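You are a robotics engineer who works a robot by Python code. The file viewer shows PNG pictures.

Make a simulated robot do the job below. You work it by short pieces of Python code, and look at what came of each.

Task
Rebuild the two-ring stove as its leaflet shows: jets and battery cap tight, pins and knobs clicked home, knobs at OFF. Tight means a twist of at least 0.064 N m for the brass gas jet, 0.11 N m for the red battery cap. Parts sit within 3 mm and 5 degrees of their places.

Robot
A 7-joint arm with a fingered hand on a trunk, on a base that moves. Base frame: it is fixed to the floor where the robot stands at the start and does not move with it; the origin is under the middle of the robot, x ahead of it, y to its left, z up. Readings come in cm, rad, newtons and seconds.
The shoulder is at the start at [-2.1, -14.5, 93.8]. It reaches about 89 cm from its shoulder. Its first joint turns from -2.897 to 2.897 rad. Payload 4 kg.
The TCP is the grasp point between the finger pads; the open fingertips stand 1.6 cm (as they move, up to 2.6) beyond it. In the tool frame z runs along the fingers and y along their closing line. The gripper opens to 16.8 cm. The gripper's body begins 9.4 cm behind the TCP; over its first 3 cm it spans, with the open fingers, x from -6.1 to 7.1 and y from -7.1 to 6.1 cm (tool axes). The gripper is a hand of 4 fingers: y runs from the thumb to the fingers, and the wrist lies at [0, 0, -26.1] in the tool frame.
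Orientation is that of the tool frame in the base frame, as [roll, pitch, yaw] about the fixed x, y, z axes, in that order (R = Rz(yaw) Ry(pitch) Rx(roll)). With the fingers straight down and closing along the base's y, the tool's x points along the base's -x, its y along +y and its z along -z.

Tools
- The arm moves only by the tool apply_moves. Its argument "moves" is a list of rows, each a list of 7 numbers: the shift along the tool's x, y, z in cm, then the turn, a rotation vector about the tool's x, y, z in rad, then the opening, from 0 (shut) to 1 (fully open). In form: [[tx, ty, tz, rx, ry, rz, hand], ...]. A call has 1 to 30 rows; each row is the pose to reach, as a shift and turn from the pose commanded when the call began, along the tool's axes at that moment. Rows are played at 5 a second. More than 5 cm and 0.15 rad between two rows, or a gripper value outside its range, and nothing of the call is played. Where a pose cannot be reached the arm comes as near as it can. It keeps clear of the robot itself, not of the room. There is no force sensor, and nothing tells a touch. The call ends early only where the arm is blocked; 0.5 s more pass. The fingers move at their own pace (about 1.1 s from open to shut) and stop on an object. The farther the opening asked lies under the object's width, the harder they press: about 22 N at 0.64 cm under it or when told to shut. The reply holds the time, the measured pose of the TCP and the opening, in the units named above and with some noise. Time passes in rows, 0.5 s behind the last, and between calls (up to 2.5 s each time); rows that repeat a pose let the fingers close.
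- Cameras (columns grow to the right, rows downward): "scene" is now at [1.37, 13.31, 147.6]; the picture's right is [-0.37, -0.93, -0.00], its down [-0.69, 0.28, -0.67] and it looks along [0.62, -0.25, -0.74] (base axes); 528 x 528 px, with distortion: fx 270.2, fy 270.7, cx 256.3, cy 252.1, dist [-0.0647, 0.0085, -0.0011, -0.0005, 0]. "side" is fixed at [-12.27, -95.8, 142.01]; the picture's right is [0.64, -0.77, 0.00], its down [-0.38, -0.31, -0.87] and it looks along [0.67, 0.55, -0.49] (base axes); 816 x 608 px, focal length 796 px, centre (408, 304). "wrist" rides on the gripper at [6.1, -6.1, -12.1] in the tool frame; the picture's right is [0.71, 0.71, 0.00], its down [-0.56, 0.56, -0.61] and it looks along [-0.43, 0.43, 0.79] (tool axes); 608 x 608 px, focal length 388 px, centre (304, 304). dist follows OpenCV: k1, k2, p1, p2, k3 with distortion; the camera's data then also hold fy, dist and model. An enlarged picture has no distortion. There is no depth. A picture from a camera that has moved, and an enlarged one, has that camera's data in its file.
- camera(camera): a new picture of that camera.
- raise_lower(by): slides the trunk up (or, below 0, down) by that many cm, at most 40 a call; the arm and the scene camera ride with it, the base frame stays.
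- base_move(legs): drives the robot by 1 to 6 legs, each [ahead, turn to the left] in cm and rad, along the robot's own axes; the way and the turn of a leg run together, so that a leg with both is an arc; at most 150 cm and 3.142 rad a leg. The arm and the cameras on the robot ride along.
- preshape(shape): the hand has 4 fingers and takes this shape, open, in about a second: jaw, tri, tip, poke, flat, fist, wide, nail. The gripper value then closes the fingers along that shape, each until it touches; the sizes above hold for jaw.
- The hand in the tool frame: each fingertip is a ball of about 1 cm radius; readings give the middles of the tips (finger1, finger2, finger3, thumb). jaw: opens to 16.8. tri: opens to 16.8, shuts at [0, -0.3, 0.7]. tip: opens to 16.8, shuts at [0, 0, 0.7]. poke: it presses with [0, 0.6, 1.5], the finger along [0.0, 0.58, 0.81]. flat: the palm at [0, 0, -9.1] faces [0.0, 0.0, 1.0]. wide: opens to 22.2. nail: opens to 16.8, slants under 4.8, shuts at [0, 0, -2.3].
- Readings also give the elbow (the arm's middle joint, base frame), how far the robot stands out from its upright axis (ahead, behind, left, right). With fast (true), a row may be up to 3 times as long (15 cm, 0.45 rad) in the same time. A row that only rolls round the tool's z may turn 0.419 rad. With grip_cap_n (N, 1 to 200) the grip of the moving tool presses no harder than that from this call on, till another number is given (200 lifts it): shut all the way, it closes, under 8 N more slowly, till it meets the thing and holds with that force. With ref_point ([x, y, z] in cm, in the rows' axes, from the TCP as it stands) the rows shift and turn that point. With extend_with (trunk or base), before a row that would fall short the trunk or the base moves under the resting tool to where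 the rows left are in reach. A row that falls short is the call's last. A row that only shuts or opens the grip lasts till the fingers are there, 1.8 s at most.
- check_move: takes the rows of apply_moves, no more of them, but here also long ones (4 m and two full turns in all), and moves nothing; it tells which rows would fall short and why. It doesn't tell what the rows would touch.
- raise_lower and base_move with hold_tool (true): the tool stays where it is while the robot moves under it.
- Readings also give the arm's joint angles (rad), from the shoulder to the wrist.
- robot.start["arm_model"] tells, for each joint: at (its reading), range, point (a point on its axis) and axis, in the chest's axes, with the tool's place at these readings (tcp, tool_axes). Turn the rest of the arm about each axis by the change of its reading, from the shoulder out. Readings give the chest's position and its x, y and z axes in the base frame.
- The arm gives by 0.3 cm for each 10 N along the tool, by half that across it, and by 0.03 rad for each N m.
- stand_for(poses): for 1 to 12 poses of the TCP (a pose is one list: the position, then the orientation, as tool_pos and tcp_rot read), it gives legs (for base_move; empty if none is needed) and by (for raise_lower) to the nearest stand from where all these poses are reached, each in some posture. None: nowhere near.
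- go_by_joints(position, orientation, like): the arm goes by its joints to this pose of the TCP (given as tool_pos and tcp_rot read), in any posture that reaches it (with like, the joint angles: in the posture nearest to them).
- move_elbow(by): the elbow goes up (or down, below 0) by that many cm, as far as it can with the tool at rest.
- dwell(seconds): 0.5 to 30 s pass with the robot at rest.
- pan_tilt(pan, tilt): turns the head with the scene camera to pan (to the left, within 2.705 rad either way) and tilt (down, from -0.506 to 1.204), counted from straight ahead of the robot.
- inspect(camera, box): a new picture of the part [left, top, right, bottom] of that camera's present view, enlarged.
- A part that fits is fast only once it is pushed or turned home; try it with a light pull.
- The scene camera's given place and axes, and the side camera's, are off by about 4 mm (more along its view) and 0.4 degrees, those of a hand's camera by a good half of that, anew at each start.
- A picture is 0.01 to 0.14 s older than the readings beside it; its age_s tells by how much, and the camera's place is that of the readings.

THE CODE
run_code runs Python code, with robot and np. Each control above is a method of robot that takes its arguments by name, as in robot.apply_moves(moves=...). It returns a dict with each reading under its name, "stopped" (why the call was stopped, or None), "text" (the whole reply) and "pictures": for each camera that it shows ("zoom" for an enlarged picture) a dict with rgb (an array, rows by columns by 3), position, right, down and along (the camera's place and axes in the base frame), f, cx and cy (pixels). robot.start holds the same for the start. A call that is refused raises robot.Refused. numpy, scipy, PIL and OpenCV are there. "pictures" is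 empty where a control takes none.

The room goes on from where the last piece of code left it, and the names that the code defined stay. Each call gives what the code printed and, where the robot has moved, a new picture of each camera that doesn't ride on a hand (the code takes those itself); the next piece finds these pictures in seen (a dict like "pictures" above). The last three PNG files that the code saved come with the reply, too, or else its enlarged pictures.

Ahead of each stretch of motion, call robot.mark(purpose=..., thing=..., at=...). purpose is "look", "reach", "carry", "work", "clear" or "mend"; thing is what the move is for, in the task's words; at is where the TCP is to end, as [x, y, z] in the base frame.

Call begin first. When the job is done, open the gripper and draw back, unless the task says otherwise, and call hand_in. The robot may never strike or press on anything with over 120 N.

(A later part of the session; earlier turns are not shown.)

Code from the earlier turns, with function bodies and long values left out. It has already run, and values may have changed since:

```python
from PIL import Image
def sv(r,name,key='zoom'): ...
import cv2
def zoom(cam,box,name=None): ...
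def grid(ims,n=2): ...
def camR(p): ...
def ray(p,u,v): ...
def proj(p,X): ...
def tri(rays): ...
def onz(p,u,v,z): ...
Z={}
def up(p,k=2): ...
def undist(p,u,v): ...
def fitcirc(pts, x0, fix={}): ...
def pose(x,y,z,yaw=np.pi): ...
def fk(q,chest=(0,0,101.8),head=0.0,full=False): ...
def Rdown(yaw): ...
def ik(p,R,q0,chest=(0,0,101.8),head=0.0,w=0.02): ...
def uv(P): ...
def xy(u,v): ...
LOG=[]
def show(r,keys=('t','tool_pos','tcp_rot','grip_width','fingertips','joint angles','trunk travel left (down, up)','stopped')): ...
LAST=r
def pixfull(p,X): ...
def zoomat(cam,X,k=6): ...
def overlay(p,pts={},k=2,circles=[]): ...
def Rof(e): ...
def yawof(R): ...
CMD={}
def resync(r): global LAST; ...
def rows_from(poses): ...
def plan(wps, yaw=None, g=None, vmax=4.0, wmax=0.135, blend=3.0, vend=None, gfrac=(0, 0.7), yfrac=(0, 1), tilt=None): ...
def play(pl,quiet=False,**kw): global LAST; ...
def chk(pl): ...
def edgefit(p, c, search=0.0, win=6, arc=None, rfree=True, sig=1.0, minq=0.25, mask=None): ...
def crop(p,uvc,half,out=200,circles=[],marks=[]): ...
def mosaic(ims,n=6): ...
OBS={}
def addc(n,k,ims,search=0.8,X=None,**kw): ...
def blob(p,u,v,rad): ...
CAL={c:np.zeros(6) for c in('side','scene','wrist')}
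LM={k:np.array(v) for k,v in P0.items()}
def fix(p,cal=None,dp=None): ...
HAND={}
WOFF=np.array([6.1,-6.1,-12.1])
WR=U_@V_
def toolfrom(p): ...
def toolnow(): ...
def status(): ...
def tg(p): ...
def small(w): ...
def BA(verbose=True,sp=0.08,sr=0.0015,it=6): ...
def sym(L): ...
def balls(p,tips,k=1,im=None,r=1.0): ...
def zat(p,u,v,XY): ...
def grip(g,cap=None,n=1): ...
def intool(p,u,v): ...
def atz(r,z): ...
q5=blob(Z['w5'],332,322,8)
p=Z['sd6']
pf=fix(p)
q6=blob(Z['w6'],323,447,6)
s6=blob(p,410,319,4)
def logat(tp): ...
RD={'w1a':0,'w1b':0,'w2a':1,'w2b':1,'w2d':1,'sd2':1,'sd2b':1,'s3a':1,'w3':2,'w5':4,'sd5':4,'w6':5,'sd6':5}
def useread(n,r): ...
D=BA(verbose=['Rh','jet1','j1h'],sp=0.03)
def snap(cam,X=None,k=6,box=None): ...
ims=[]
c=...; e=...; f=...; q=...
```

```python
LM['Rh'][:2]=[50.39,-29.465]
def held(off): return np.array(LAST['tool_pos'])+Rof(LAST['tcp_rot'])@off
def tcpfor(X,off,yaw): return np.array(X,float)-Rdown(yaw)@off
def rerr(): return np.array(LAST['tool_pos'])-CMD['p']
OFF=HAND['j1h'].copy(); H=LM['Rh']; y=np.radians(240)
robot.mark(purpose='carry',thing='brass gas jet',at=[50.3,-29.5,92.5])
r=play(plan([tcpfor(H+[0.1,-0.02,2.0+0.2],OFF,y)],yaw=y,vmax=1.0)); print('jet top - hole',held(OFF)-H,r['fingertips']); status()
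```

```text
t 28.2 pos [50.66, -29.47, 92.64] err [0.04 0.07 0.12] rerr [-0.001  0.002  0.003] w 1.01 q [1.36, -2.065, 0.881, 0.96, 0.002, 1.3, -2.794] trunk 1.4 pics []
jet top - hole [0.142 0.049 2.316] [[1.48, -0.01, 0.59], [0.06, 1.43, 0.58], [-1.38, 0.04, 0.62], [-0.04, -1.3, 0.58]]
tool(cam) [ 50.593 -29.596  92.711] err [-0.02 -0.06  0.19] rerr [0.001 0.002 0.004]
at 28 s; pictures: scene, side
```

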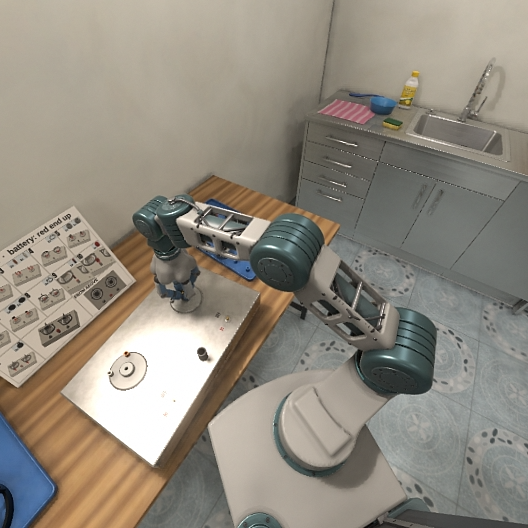

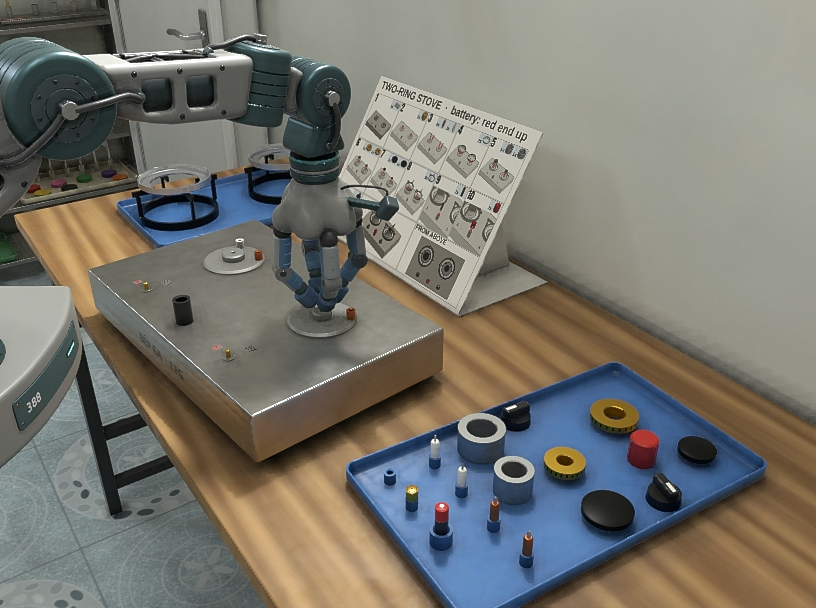

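```python
def platefit(k,name=None,arc=None,save='a.png'):
    p=snap('wrist',box=[150,110,460,420]); pf=fix(p); az=CMD['yaw']+np.pi/4
    c,q,e,f=edgefit(pf,[*LM[k+'h'][:2],LM[k+'h'][2]-1.0,4.25],search=0.2,win=4,arc=(az-1.1,az+1.1) if arc is None else arc,rfree=False); print('plate',c,e,f)
    if name: Z[name]=p
    return p,c
p,c=platefit('R','w7')
q=blob(p,*proj(fix(p),held(OFF)),4); print(atz(intool(p,*q),OFF[2]),OFF)
Z['sd7']=snap('side',held(OFF),7)
Image.fromarray(np.hstack([balls(Z['sd7'],LAST['fingertips']),overlay(fix(p),{},1,[c])])).save('a.png')
```

```text
plate [ 50.394 -29.474  89.121   4.25 ] 0.5074823404877905 0.7625
[0.013 0.108 0.203] [0.016 0.137 0.203]
at 28 s; pictures: a.png
```

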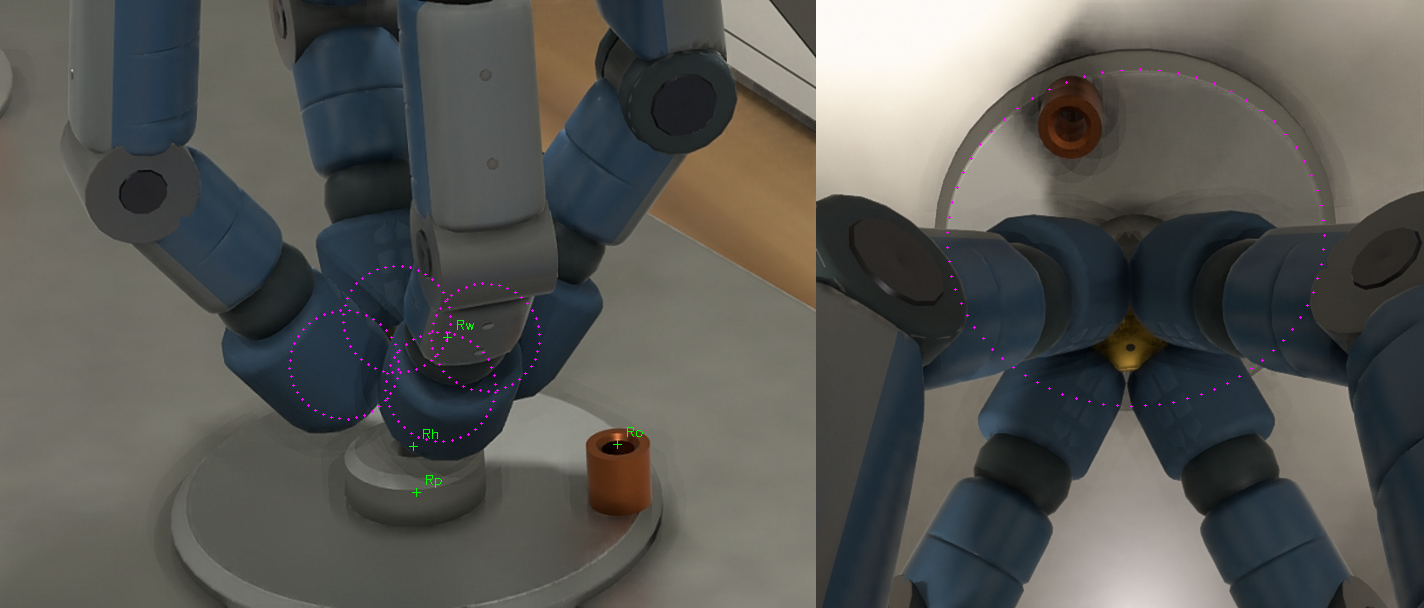

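```python
OFF=np.array([0.013,0.11,0.203])
def steps(ds,g=None,**kw):
    p0=CMD['p'].copy(); r=play(([(p0+np.array(d,float),CMD['R'],CMD['g'] if g is None else g) for d in ds],CMD['yaw']),**kw); return r
e=held(OFF)-H; dx,dy=-e[0],-e[1]
robot.mark(purpose='work',thing='brass gas jet',at=[50.5,-29.5,91.9])
r=steps([[dx,dy,-0.1],[dx,dy,-0.25],[dx,dy,-0.45],[dx,dy,-0.65]]); print('jet top - hole',held(OFF)-H,r['fingertips'])
def jetpic(k=8):
    p=snap('wrist',held(OFF),k); q=blob(p,*proj(fix(p),held(OFF)),2*k); print('in hand',atz(intool(p,*q),OFF[2])); return p
p=jetpic(); Image.fromarray(np.hstack([snap('side',held(OFF),8)['rgb'],p['rgb']])).save('a.png')
```

```text
t 29.5 pos [50.46, -29.47, 92.19] err [0.01 0.11 0.32] rerr [0.001 0.001 0.003] w 0.98 q [1.356, -2.061, 0.88, 0.991, 0.0, 1.272, -2.793] trunk 1.4 pics []
jet top - hole [-0.032  0.039  1.866] [[1.48, -0.01, 0.59], [0.06, 1.43, 0.58], [-1.38, 0.04, 0.62], [-0.04, -1.3, 0.58]]
in hand [-0.012  0.123  0.203]
at 29 s; pictures: scene, side, a.png
```

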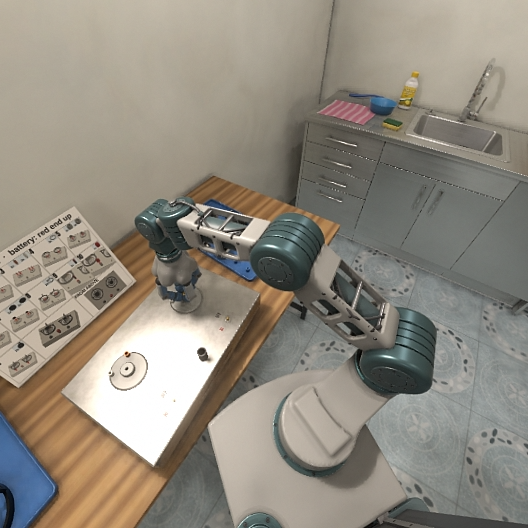

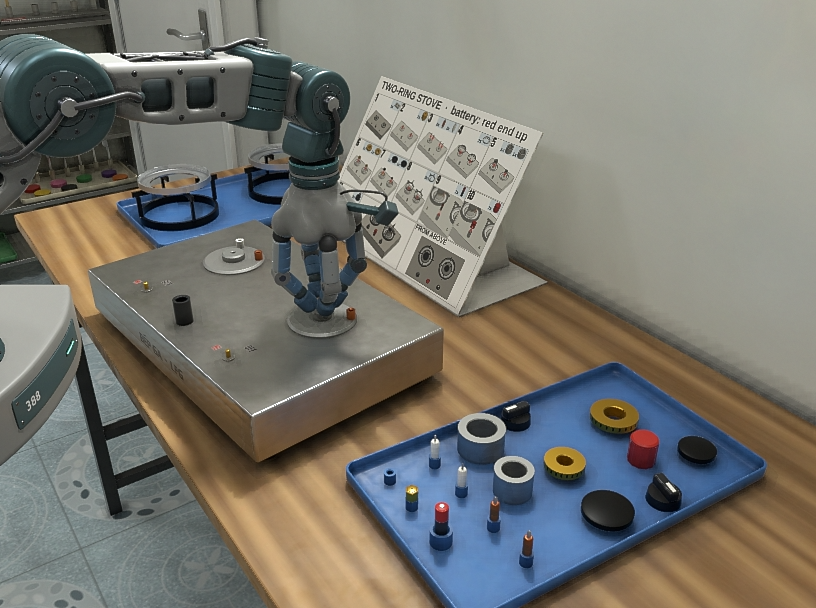

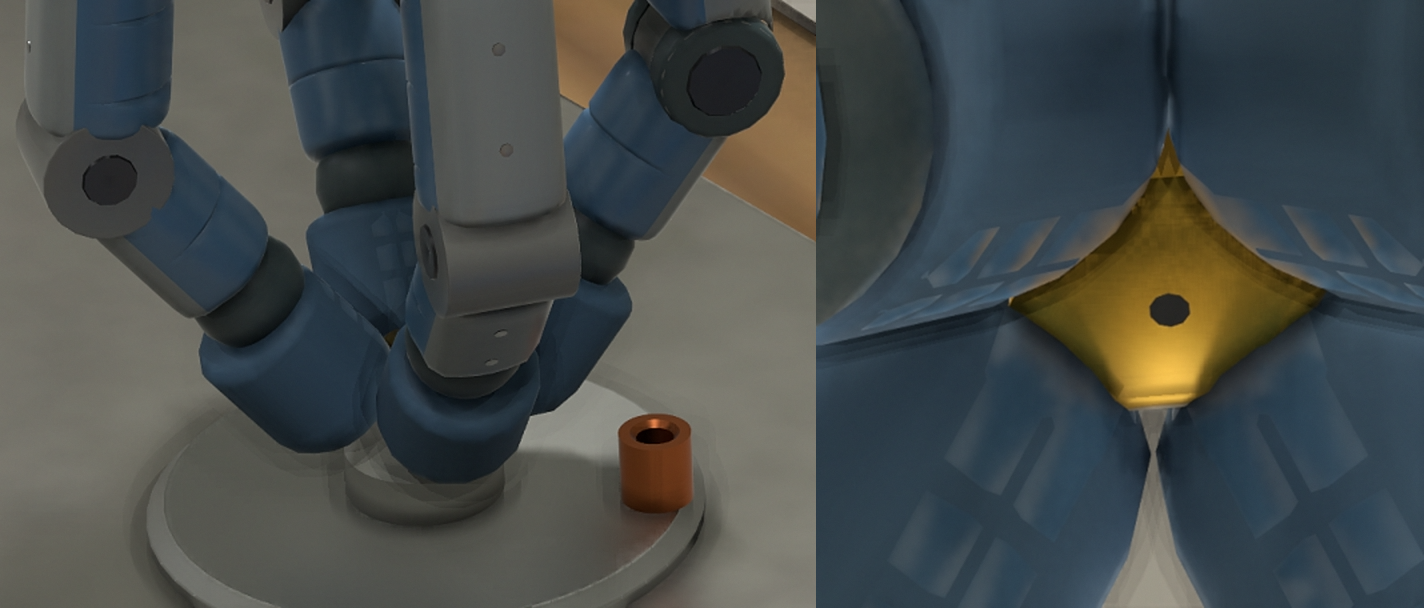

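```python
def screw(ang,dz=0.0,dxy=(0,0),rate=0.3,**kw):
    X=CMD['p']+CMD['R']@OFF; y0=CMD['yaw']; n=max(1,int(np.ceil(abs(ang)/rate))); poses=[]
    for i in range(1,n+1):
        f=i/n; y=y0-ang*f; poses.append((tcpfor(X+np.array([dxy[0],dxy[1],dz])*f,OFF,y),Rdown(y),CMD['g']))
    try: r=play((poses,y0-ang),**kw)
    except robot.Refused as ex:
        print('refused',ex); r=play((poses,y0-ang),fast=True,**kw)
    print('top - seat',held(OFF)-H,r['fingertips']); return r
robot.mark(purpose='work',thing='brass gas jet',at=[50.4,-29.5,91.9])
r=screw(np.radians(148),dz=-0.03)
p=jetpic(); Image.fromarray(np.hstack([snap('side',held(OFF),8)['rgb'],p['rgb']])).save('a.png')
```

```text
t 31.8 pos [50.21, -29.42, 91.97] err [-0.03  0.13  0.13] rerr [ 0.003 -0.001 -0.004] w 0.96 q [1.422, -2.112, 0.918, 0.918, -0.014, 1.304, -0.204] trunk 1.4 pics []
top - seat [-0.07   0.062  1.646] [[1.48, -0.01, 0.59], [0.06, 1.43, 0.58], [-1.38, 0.04, 0.62], [-0.04, -1.3, 0.58]]
in hand [0.029 0.106 0.203]
at 32 s; pictures: scene, side, a.png
```

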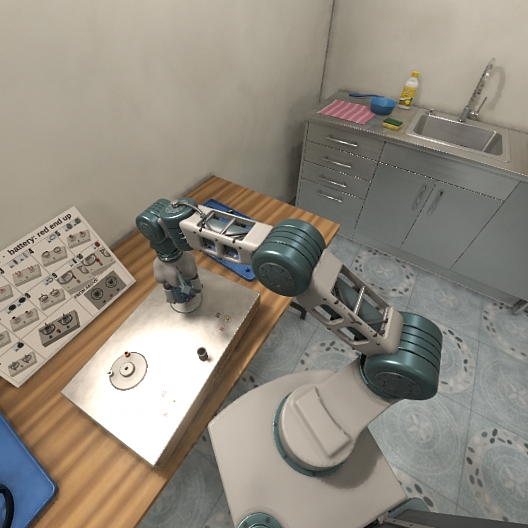

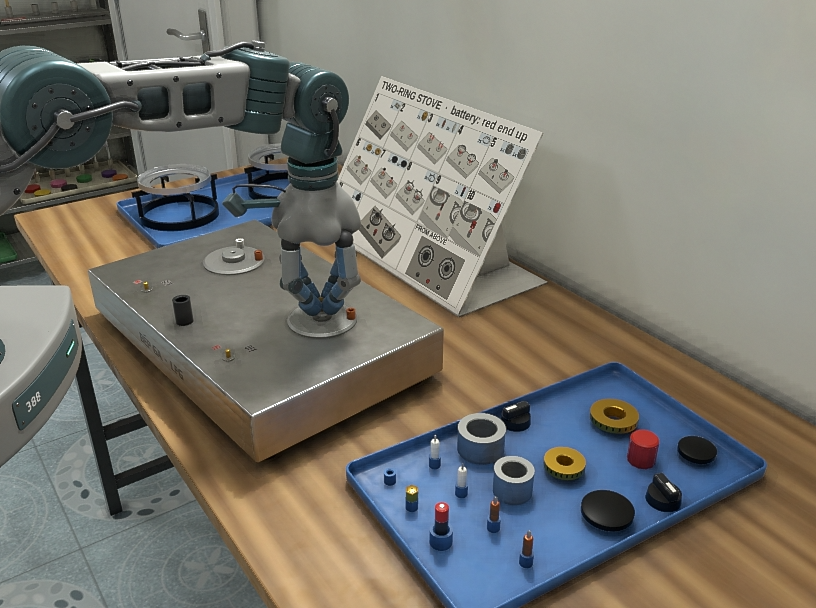

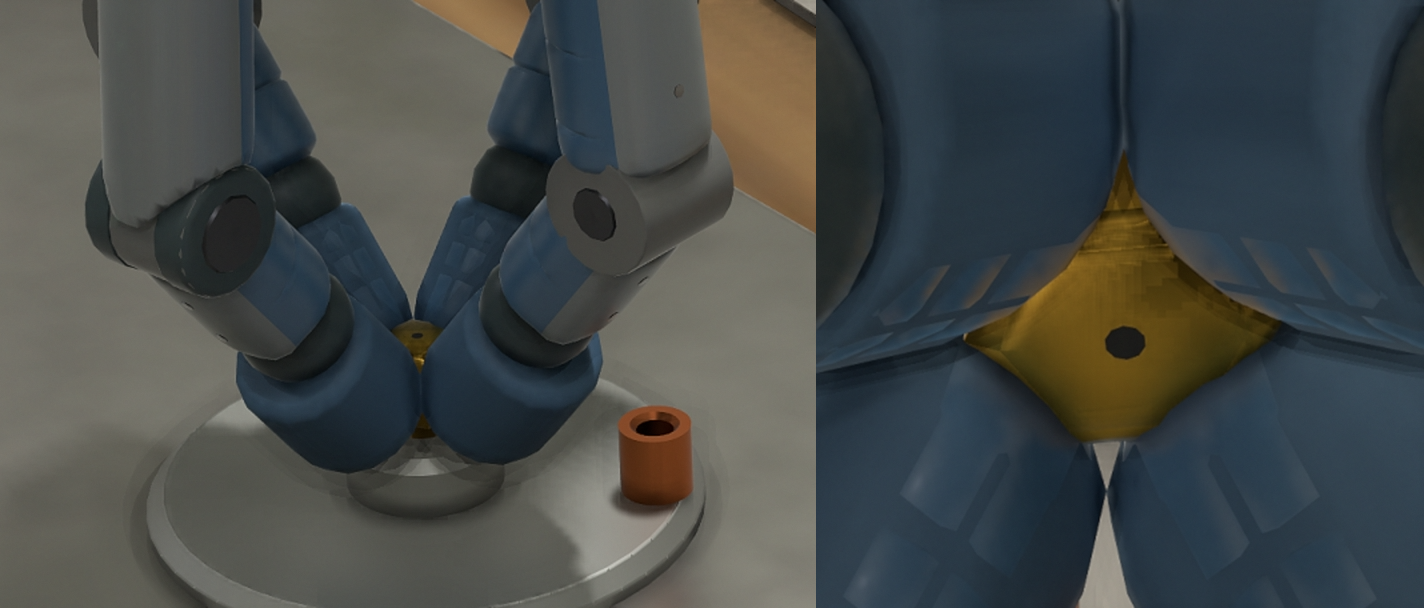

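```python
r=screw(np.radians(176),dz=-0.2,dxy=(0.04,-0.05))
p=jetpic(); Image.fromarray(np.hstack([snap('side',held(OFF),8)['rgb'],p['rgb']])).save('a.png')
```

```text
t 34.6 pos [50.38, -29.53, 91.9] err [-0.12  0.03  0.26] rerr [-0.004  0.    -0.004] w 1.0 q [1.492, -2.178, 1.0, 0.777, 0.014, 1.367, 2.838] trunk 1.4 pics []
top - seat [-0.118 -0.09   1.576] [[1.48, -0.01, 0.59], [0.06, 1.43, 0.58], [-1.38, 0.04, 0.62], [-0.04, -1.3, 0.58]]
in hand [-0.01   0.123  0.203]
at 35 s; pictures: scene, side, a.png
```

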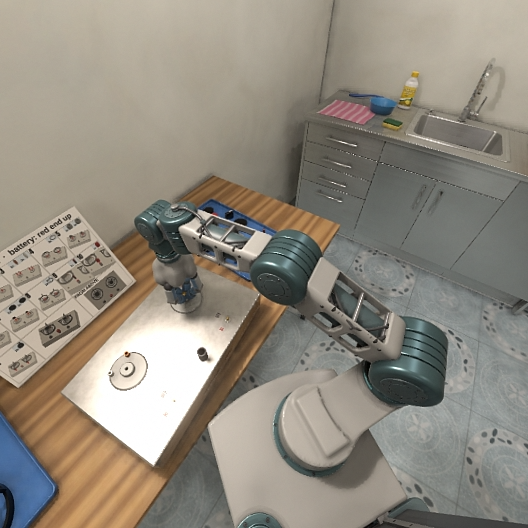

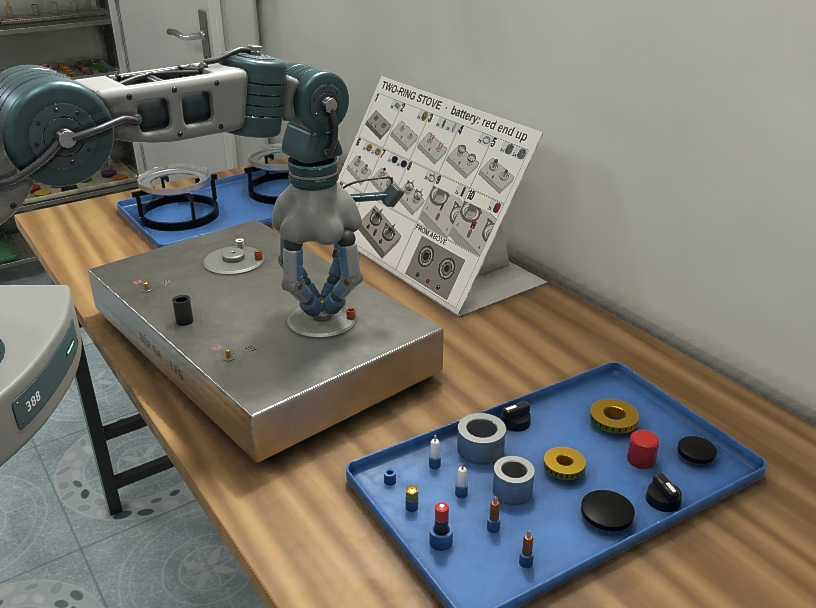

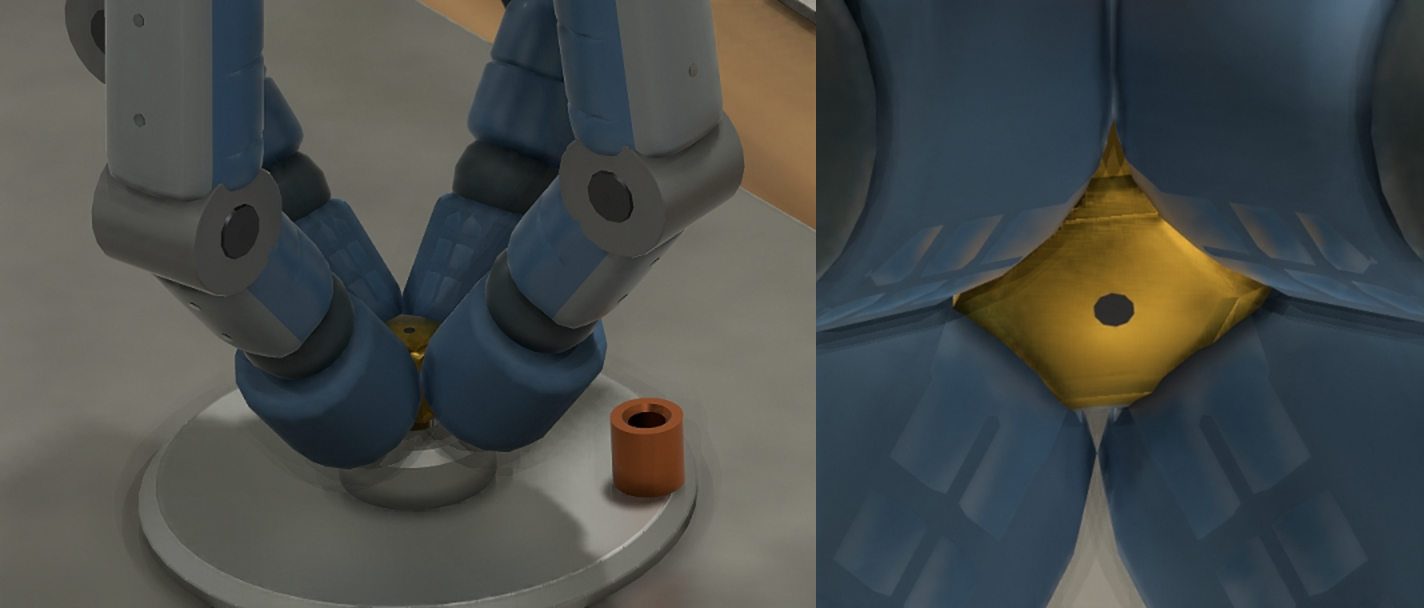

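```python
def sidez(XY,guess,k=8):
    p=snap('side',[*XY,guess],k); pf=fix(p); q=blob(p,*proj(pf,[*XY,guess]),4.5); return zat(pf,*q,XY),p,q
print('top from side',sidez(H[:2],H[2]+1.58)[0]-H[2])
def rewind(ang,gopen,X,gclose=0.0,cap=None):
    # open, roll back about the part's axis, close again
    X0=CMD['p']+CMD['R']@OFF; y0=CMD['yaw']; n=int(np.ceil(ang/0.41)); poses=[(CMD['p'],CMD['R'],gopen)]
    for i in range(1,n+1):
        f=i/n; y=y0+ang*f; poses.append((tcpfor(X0+(np.array(X)-X0)*min(1,f*2),OFF,y),Rdown(y),gopen))
    if gclose is not None: poses.append((poses[-1][0],poses[-1][1],gclose))
    kw={} if cap is None else {'grip_cap_n':cap}
    r=play((poses,y0+ang),**kw); print('top - seat',held(OFF)-H,r['fingertips']); return r
robot.mark(purpose='work',thing='brass gas jet',at=[50.4,-29.5,91.7])
r=rewind(np.radians(330),0.14,H+[0,-0.03,1.5])
p0=jetpic()
r=screw(np.radians(330),dz=-0.15)
p=jetpic(); z,ps,q=sidez(H[:2],H[2]+1.47); print('top from side',z-H[2]); Image.fromarray(np.hstack([ps['rgb'],p0['rgb'],p['rgb']])).save('a.png')
```

```text
top from side 1.647251391375221
t 39.9 pos [50.62, -29.46, 91.91] err [0.12 0.07 0.09] rerr [ 0.001  0.005 -0.004] w 1.05 q [1.337, -2.044, 0.876, 1.007, -0.003, 1.264, -2.885] trunk 1.4 pics []
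top - seat [0.123 0.039 1.586] [[1.53, 0.03, 0.56], [0.05, 1.7, 0.58], [-1.38, 0.04, 0.62], [0.0, -1.31, 0.76]]
in hand [-0.046  0.28   0.203]
t 44.4 pos [50.52, -29.48, 91.57] err [ 0.02 -0.01 -0.1 ] rerr [-0.001  0.001 -0.002] w 1.15 q [1.51, -2.19, 1.031, 0.733, 0.0, 1.377, 2.843] trunk 1.4 pics []
top - seat [ 0.022 -0.039  1.246] [[1.38, 0.06, 0.6], [-0.07, 1.63, 0.66], [-1.44, 0.02, 0.52], [0.03, -1.16, 0.62]]
in hand [-0.115  0.317  0.203]
top from side 1.5557371174294445
at 44 s; pictures: scene, side
```

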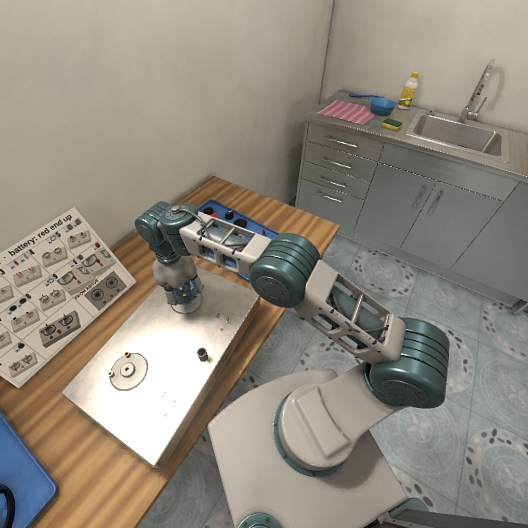

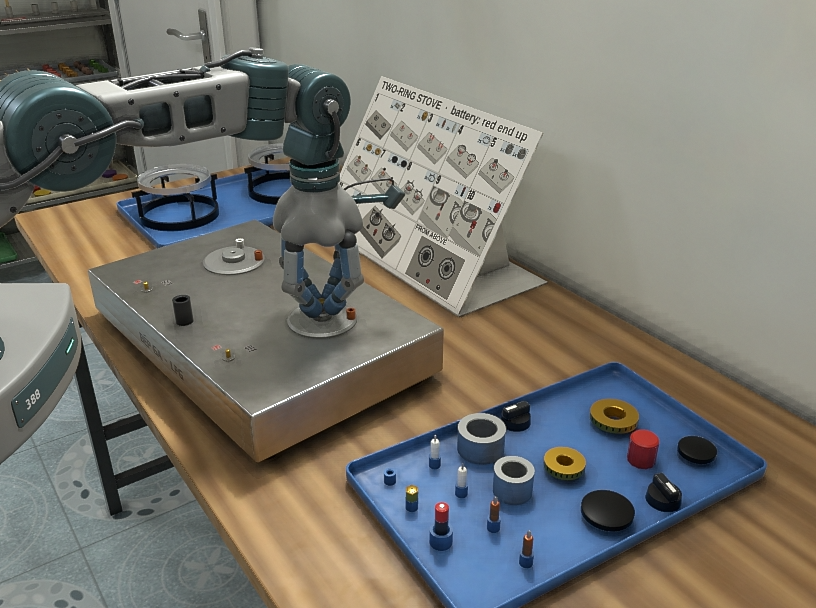

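View /workdir/runs/start0/a.png

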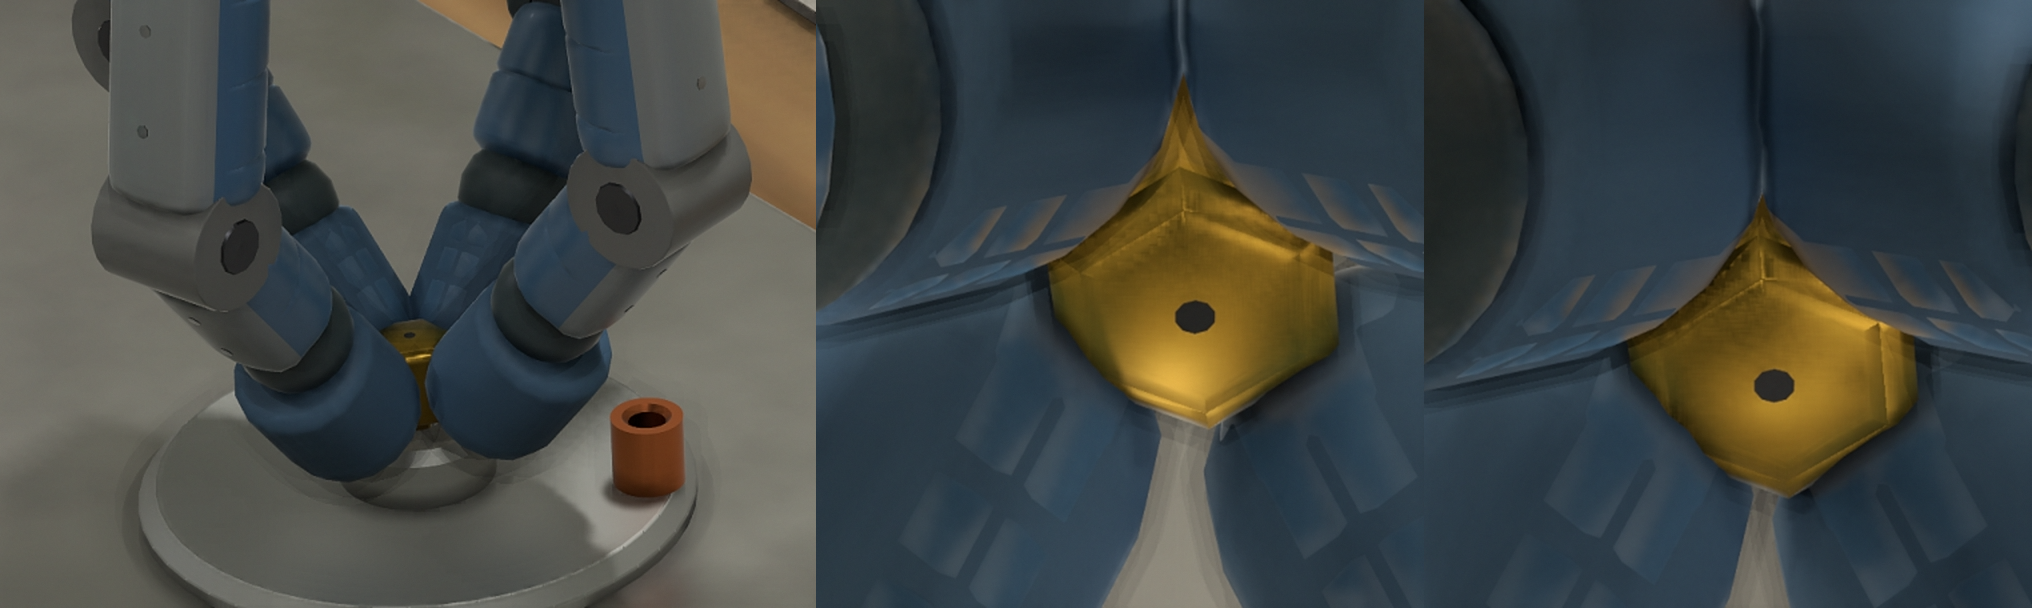

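```python
OFF=np.array([0.013,0.14,0.1])
def turn(top,ang=330,back=330,dz=-0.09,dxy=(0,0)):
    r=rewind(np.radians(back),0.14,H+[dxy[0],dxy[1],top]); p0=jetpic(9)
    r=screw(np.radians(ang),dz=dz); p=jetpic(9)
    z,ps,q=sidez(H[:2],H[2]+top+dz); print('top from side',z-H[2])
    Image.fromarray(np.hstack([crop(ps,(408,330),200,400),cv2.resize(p0['rgb'],(400,400)),cv2.resize(p['rgb'],(400,400))])).save('a.png')
turn(1.53,dxy=(-0.06,-0.04))
```

```text
t 50.1 pos [50.54, -29.52, 91.71] err [ 0.08  0.03 -0.04] rerr [ 0.003  0.004 -0.   ] w 0.88 q [1.295, -2.005, 0.838, 1.079, -0.005, 1.229, -2.882] trunk 1.4 pics []
top - seat [ 0.016 -0.01   1.49 ] [[1.51, -0.01, 0.7], [-0.01, 1.56, 0.72], [-1.51, 0.04, 0.7], [0.03, -1.16, 0.62]]
in hand [-0.077  0.201  0.1  ]
t 55.4 pos [50.45, -29.36, 91.57] err [-0.02  0.12 -0.09] rerr [0.002 0.001 0.002] w 0.81 q [1.475, -2.161, 0.981, 0.819, -0.003, 1.342, 2.848] trunk 1.4 pics []
top - seat [-0.078  0.077  1.349] [[1.51, -0.01, 0.7], [-0.01, 1.56, 0.72], [-1.51, 0.04, 0.7], [0.0, -1.28, 0.59]]
in hand [-0.051  0.147  0.1  ]
top from side 1.4661256405101426
at 55 s; pictures: scene, side, a.png
```

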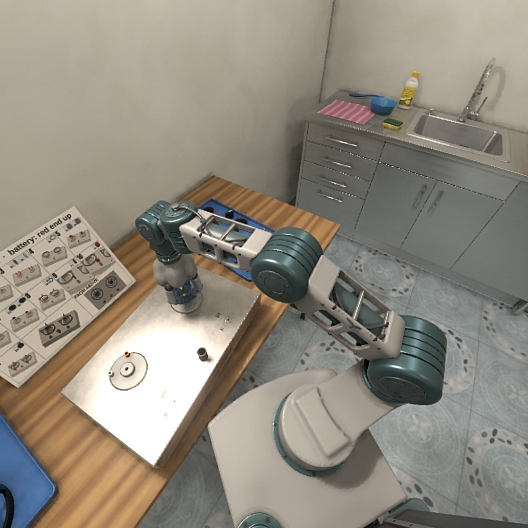

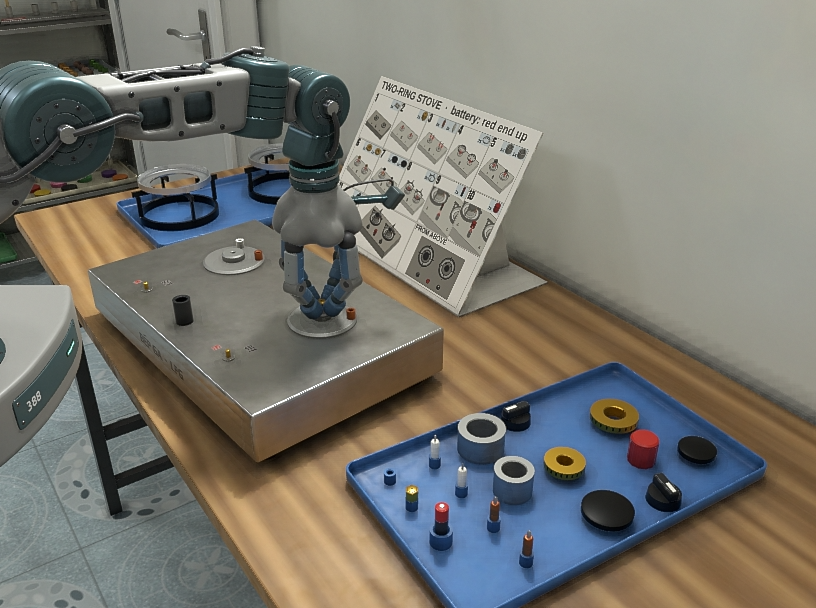

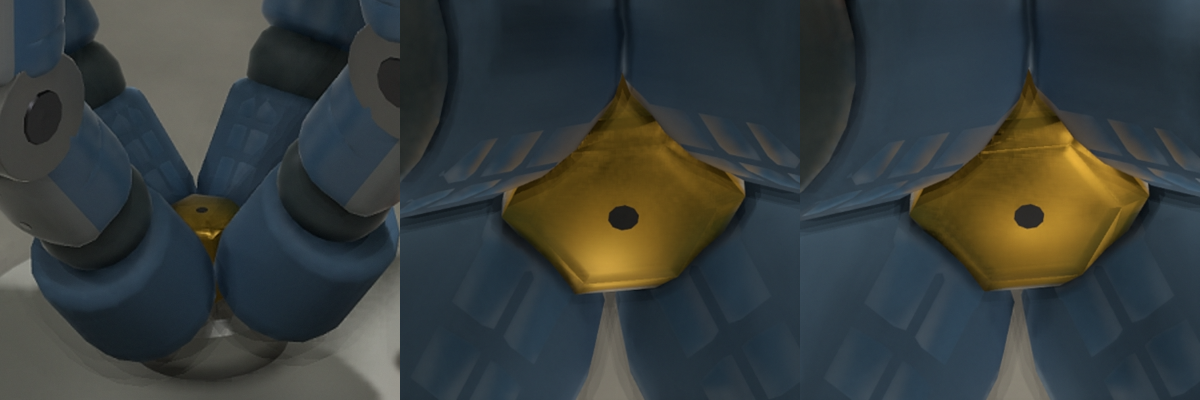

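```python
turn(1.53,dxy=(-0.03,-0.06),dz=-0.07)
```

```text
t 61.3 pos [50.48, -29.49, 91.84] err [-0.01  0.08  0.09] rerr [ 0.002  0.004 -0.001] w 0.97 q [1.285, -2.002, 0.827, 1.086, -0.002, 1.234, -2.878] trunk 1.4 pics []
top - seat [-0.044  0.02   1.62 ] [[1.51, -0.01, 0.7], [-0.01, 1.68, 0.7], [-1.31, 0.02, 0.67], [0.0, -1.28, 0.59]]
in hand [0.121 0.04  0.1  ]
t 65.8 pos [50.54, -29.45, 91.64] err [ 0.04  0.05 -0.04] rerr [0.002 0.003 0.   ] w 1.04 q [1.477, -2.162, 0.99, 0.81, 0.0, 1.346, 2.847] trunk 1.4 pics []
top - seat [ 0.012 -0.012  1.419] [[1.51, -0.01, 0.7], [-0.02, 1.45, 0.7], [-1.31, 0.02, 0.67], [0.0, -1.28, 0.59]]
in hand [0.093 0.036 0.1  ]
top from side 1.3726447530140433
at 66 s; pictures: scene, side, a.png
```

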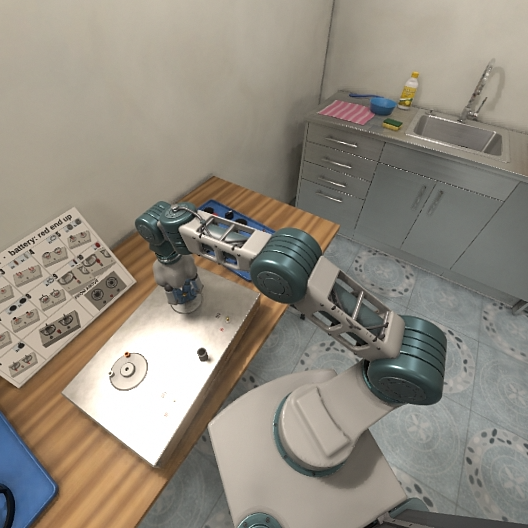

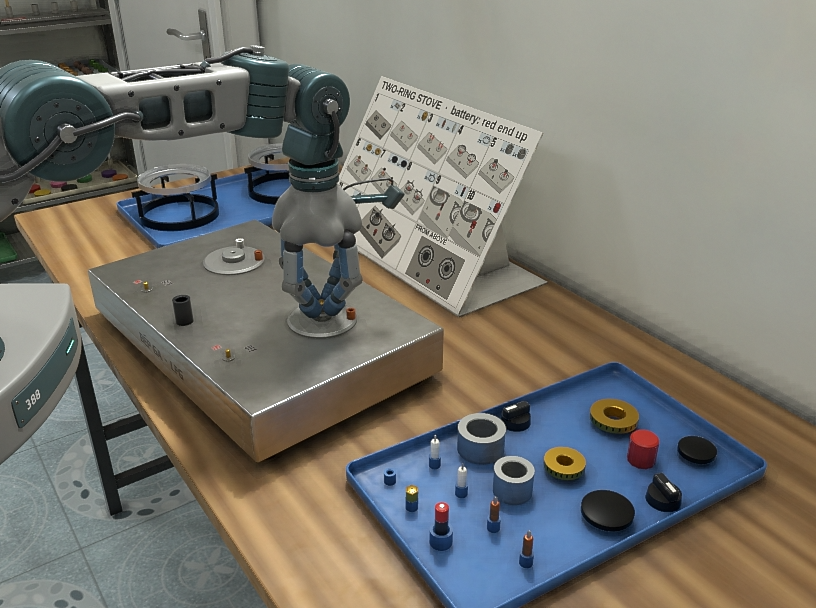

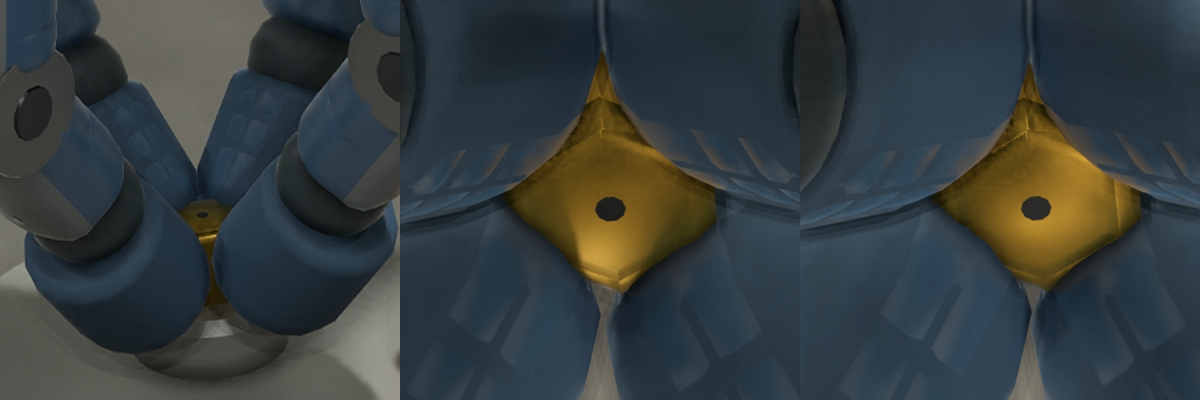

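```python
def stroke(deg,ims,dz=0.0,rate=0.25):
    r=screw(np.radians(deg),dz=dz,rate=rate); p=jetpic(9); ims.append(cv2.resize(p['rgb'],(300,300))); return r
ims=[]
r=rewind(np.radians(330),0.14,H+[-0.03,-0.06,1.40]); ims.append(cv2.resize(jetpic(9)['rgb'],(300,300)))
stroke(150,ims,dz=-0.03); print('top from side',sidez(H[:2],H[2]+1.33)[0]-H[2])
Image.fromarray(np.hstack(ims)).save('a.png')
```

```text
t 71.4 pos [50.43, -29.52, 91.61] err [-0.06  0.05 -0.01] rerr [ 0.002  0.005 -0.   ] w 1.0 q [1.293, -2.007, 0.838, 1.082, 0.0, 1.225, -2.882] trunk 1.4 pics []
top - seat [-0.094 -0.01   1.39 ] [[1.51, -0.01, 0.7], [-0.02, 1.45, 0.7], [-1.46, -0.04, 0.65], [0.03, -1.21, 0.53]]
in hand [0.036 0.144 0.1  ]
t 74.2 pos [50.17, -29.38, 91.62] err [-0.05  0.17  0.03] rerr [-0.002 -0.002  0.005] w 1.03 q [1.384, -2.086, 0.885, 0.988, 0.002, 1.269, -0.284] trunk 1.4 pics []
top - seat [-0.082  0.113  1.399] [[1.51, -0.01, 0.7], [-0.02, 1.45, 0.7], [-1.46, -0.04, 0.65], [0.03, -1.28, 0.52]]
in hand [-0.029  0.13   0.1  ]
top from side 1.3414876329191259
at 74 s; pictures: scene, side, a.png
```

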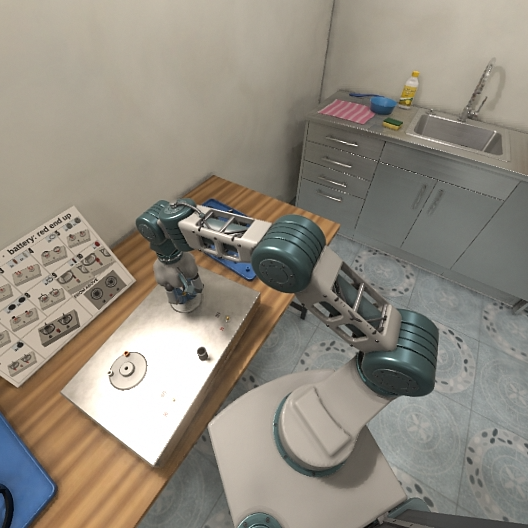

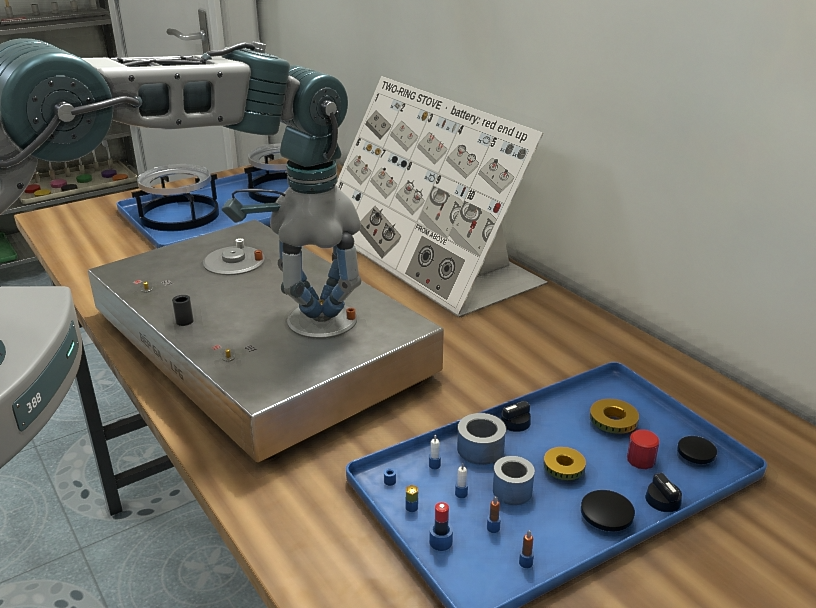

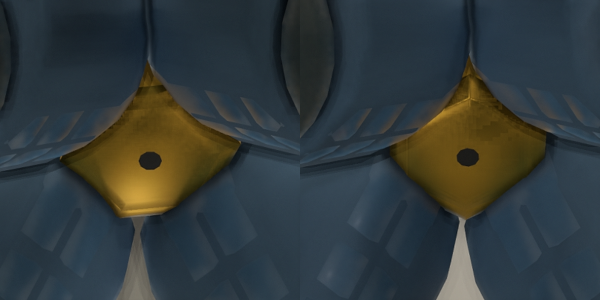

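```python
ims=[cv2.resize(jetpic(9)['rgb'],(300,300))]
def firm(deg,ims,cap=None,hold=0):
    X=CMD['p']+CMD['R']@OFF; y0=CMD['yaw']; n=max(1,int(np.ceil(np.radians(deg)/0.15))); poses=[(CMD['p'],CMD['R'],CMD['g'])]*hold
    for i in range(1,n+1):
        y=y0-np.radians(deg)*i/n; poses.append((tcpfor(X,OFF,y),Rdown(y),CMD['g']))
    r=play((poses,y),**({} if cap is None else {'grip_cap_n':cap})); print(r['fingertips']); return r
firm(45,ims,cap=200,hold=1); ims.append(cv2.resize(jetpic(9)['rgb'],(300,300)))
Image.fromarray(np.hstack(ims)).save('a.png')
```

```text
in hand [-0.029  0.13   0.1  ]
t 76.1 pos [50.3, -29.28, 91.68] err [0.06 0.17 0.09] rerr [-0.003 -0.004  0.015] w 0.97 q [1.415, -2.119, 0.908, 0.955, 0.009, 1.272, 0.485] trunk 1.4 pics []
[[1.19, 0.0, 0.57], [-0.02, 1.45, 0.7], [-1.54, 0.02, 0.7], [0.0, -1.09, 0.52]]
in hand [-0.088  0.183  0.1  ]
at 76 s; pictures: scene, side, a.png
```

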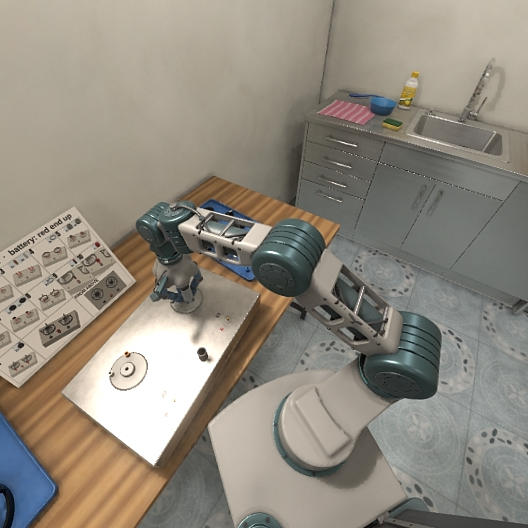

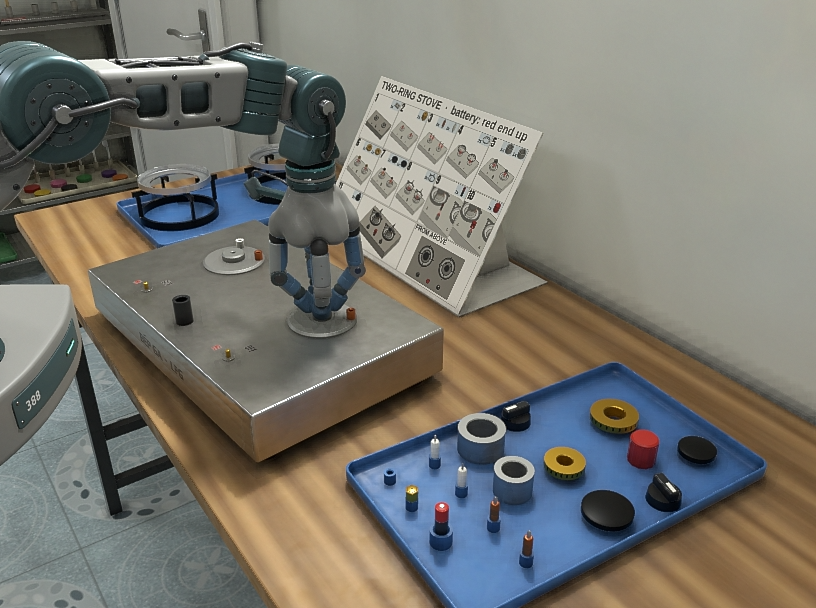

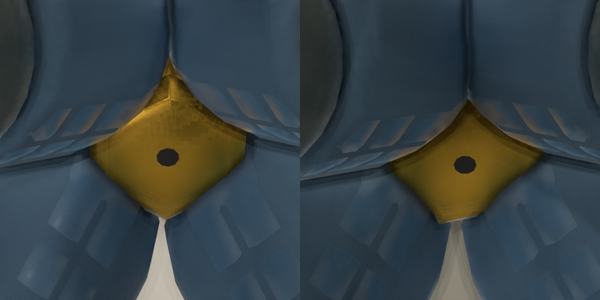

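```python
Z['w8']=snap('wrist',LM['Rw'],4)
robot.mark(purpose='clear',thing='brass gas jet',at=[50.3,-29.3,96])
r=grip(0.16)
j=LM['jet2']
robot.mark(purpose='reach',thing='brass gas jet',at=[37.6,-55.2,86.4])
pl=plan([CMD['p']+[0,0,5.5],[j[0]+1,j[1]+2,95.5],[j[0],j[1],90.5],[j[0],j[1],86.4]],yaw=np.radians(200),blend=4,yfrac=(0.03,0.95),wmax=0.148)
r=play(pl)
def locate(k,rad,kz=5):
    p=snap('wrist',LM[k],kz); q=blob(p,*proj(fix(p),LM[k]),rad); X=onz(fix(p),*q,LM[k][2]); print(k,'seen at',X,'model',LM[k]); return p,q,X
p,q,X=locate('jet2',10); Z['w9']=p; OBS[('w9','jet2')]=(q,0.7)
Z['sd9']=snap('side',LM['Rh'],7)
Image.fromarray(np.hstack([balls(p,LAST['fingertips']),Z['sd9']['rgb']])).save('a.png')
```

```text
t 77.1 pos [50.18, -29.33, 91.45] err [-0.06  0.12 -0.14] rerr [-0.002 -0.004  0.004] w 2.96 q [1.415, -2.114, 0.909, 0.955, 0.009, 1.276, 0.49] trunk 1.4 pics []
tips [[2.4, -0.04, 0.57], [0.0, 2.35, 0.64], [-2.32, -0.07, 0.59], [0.01, -2.34, 0.61]]
t 81.9 pos [37.62, -55.28, 86.33] err [ 0.02 -0.06 -0.07] rerr [ 0.001 -0.002  0.004] w 2.88 q [1.443, -1.573, 1.023, 0.92, -0.007, 1.199, -2.665] trunk 1.4 pics []
jet2 seen at [ 37.593 -55.138  83.222] model [ 37.601 -55.222  83.222]
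at 82 s; pictures: scene, side, a.png
```

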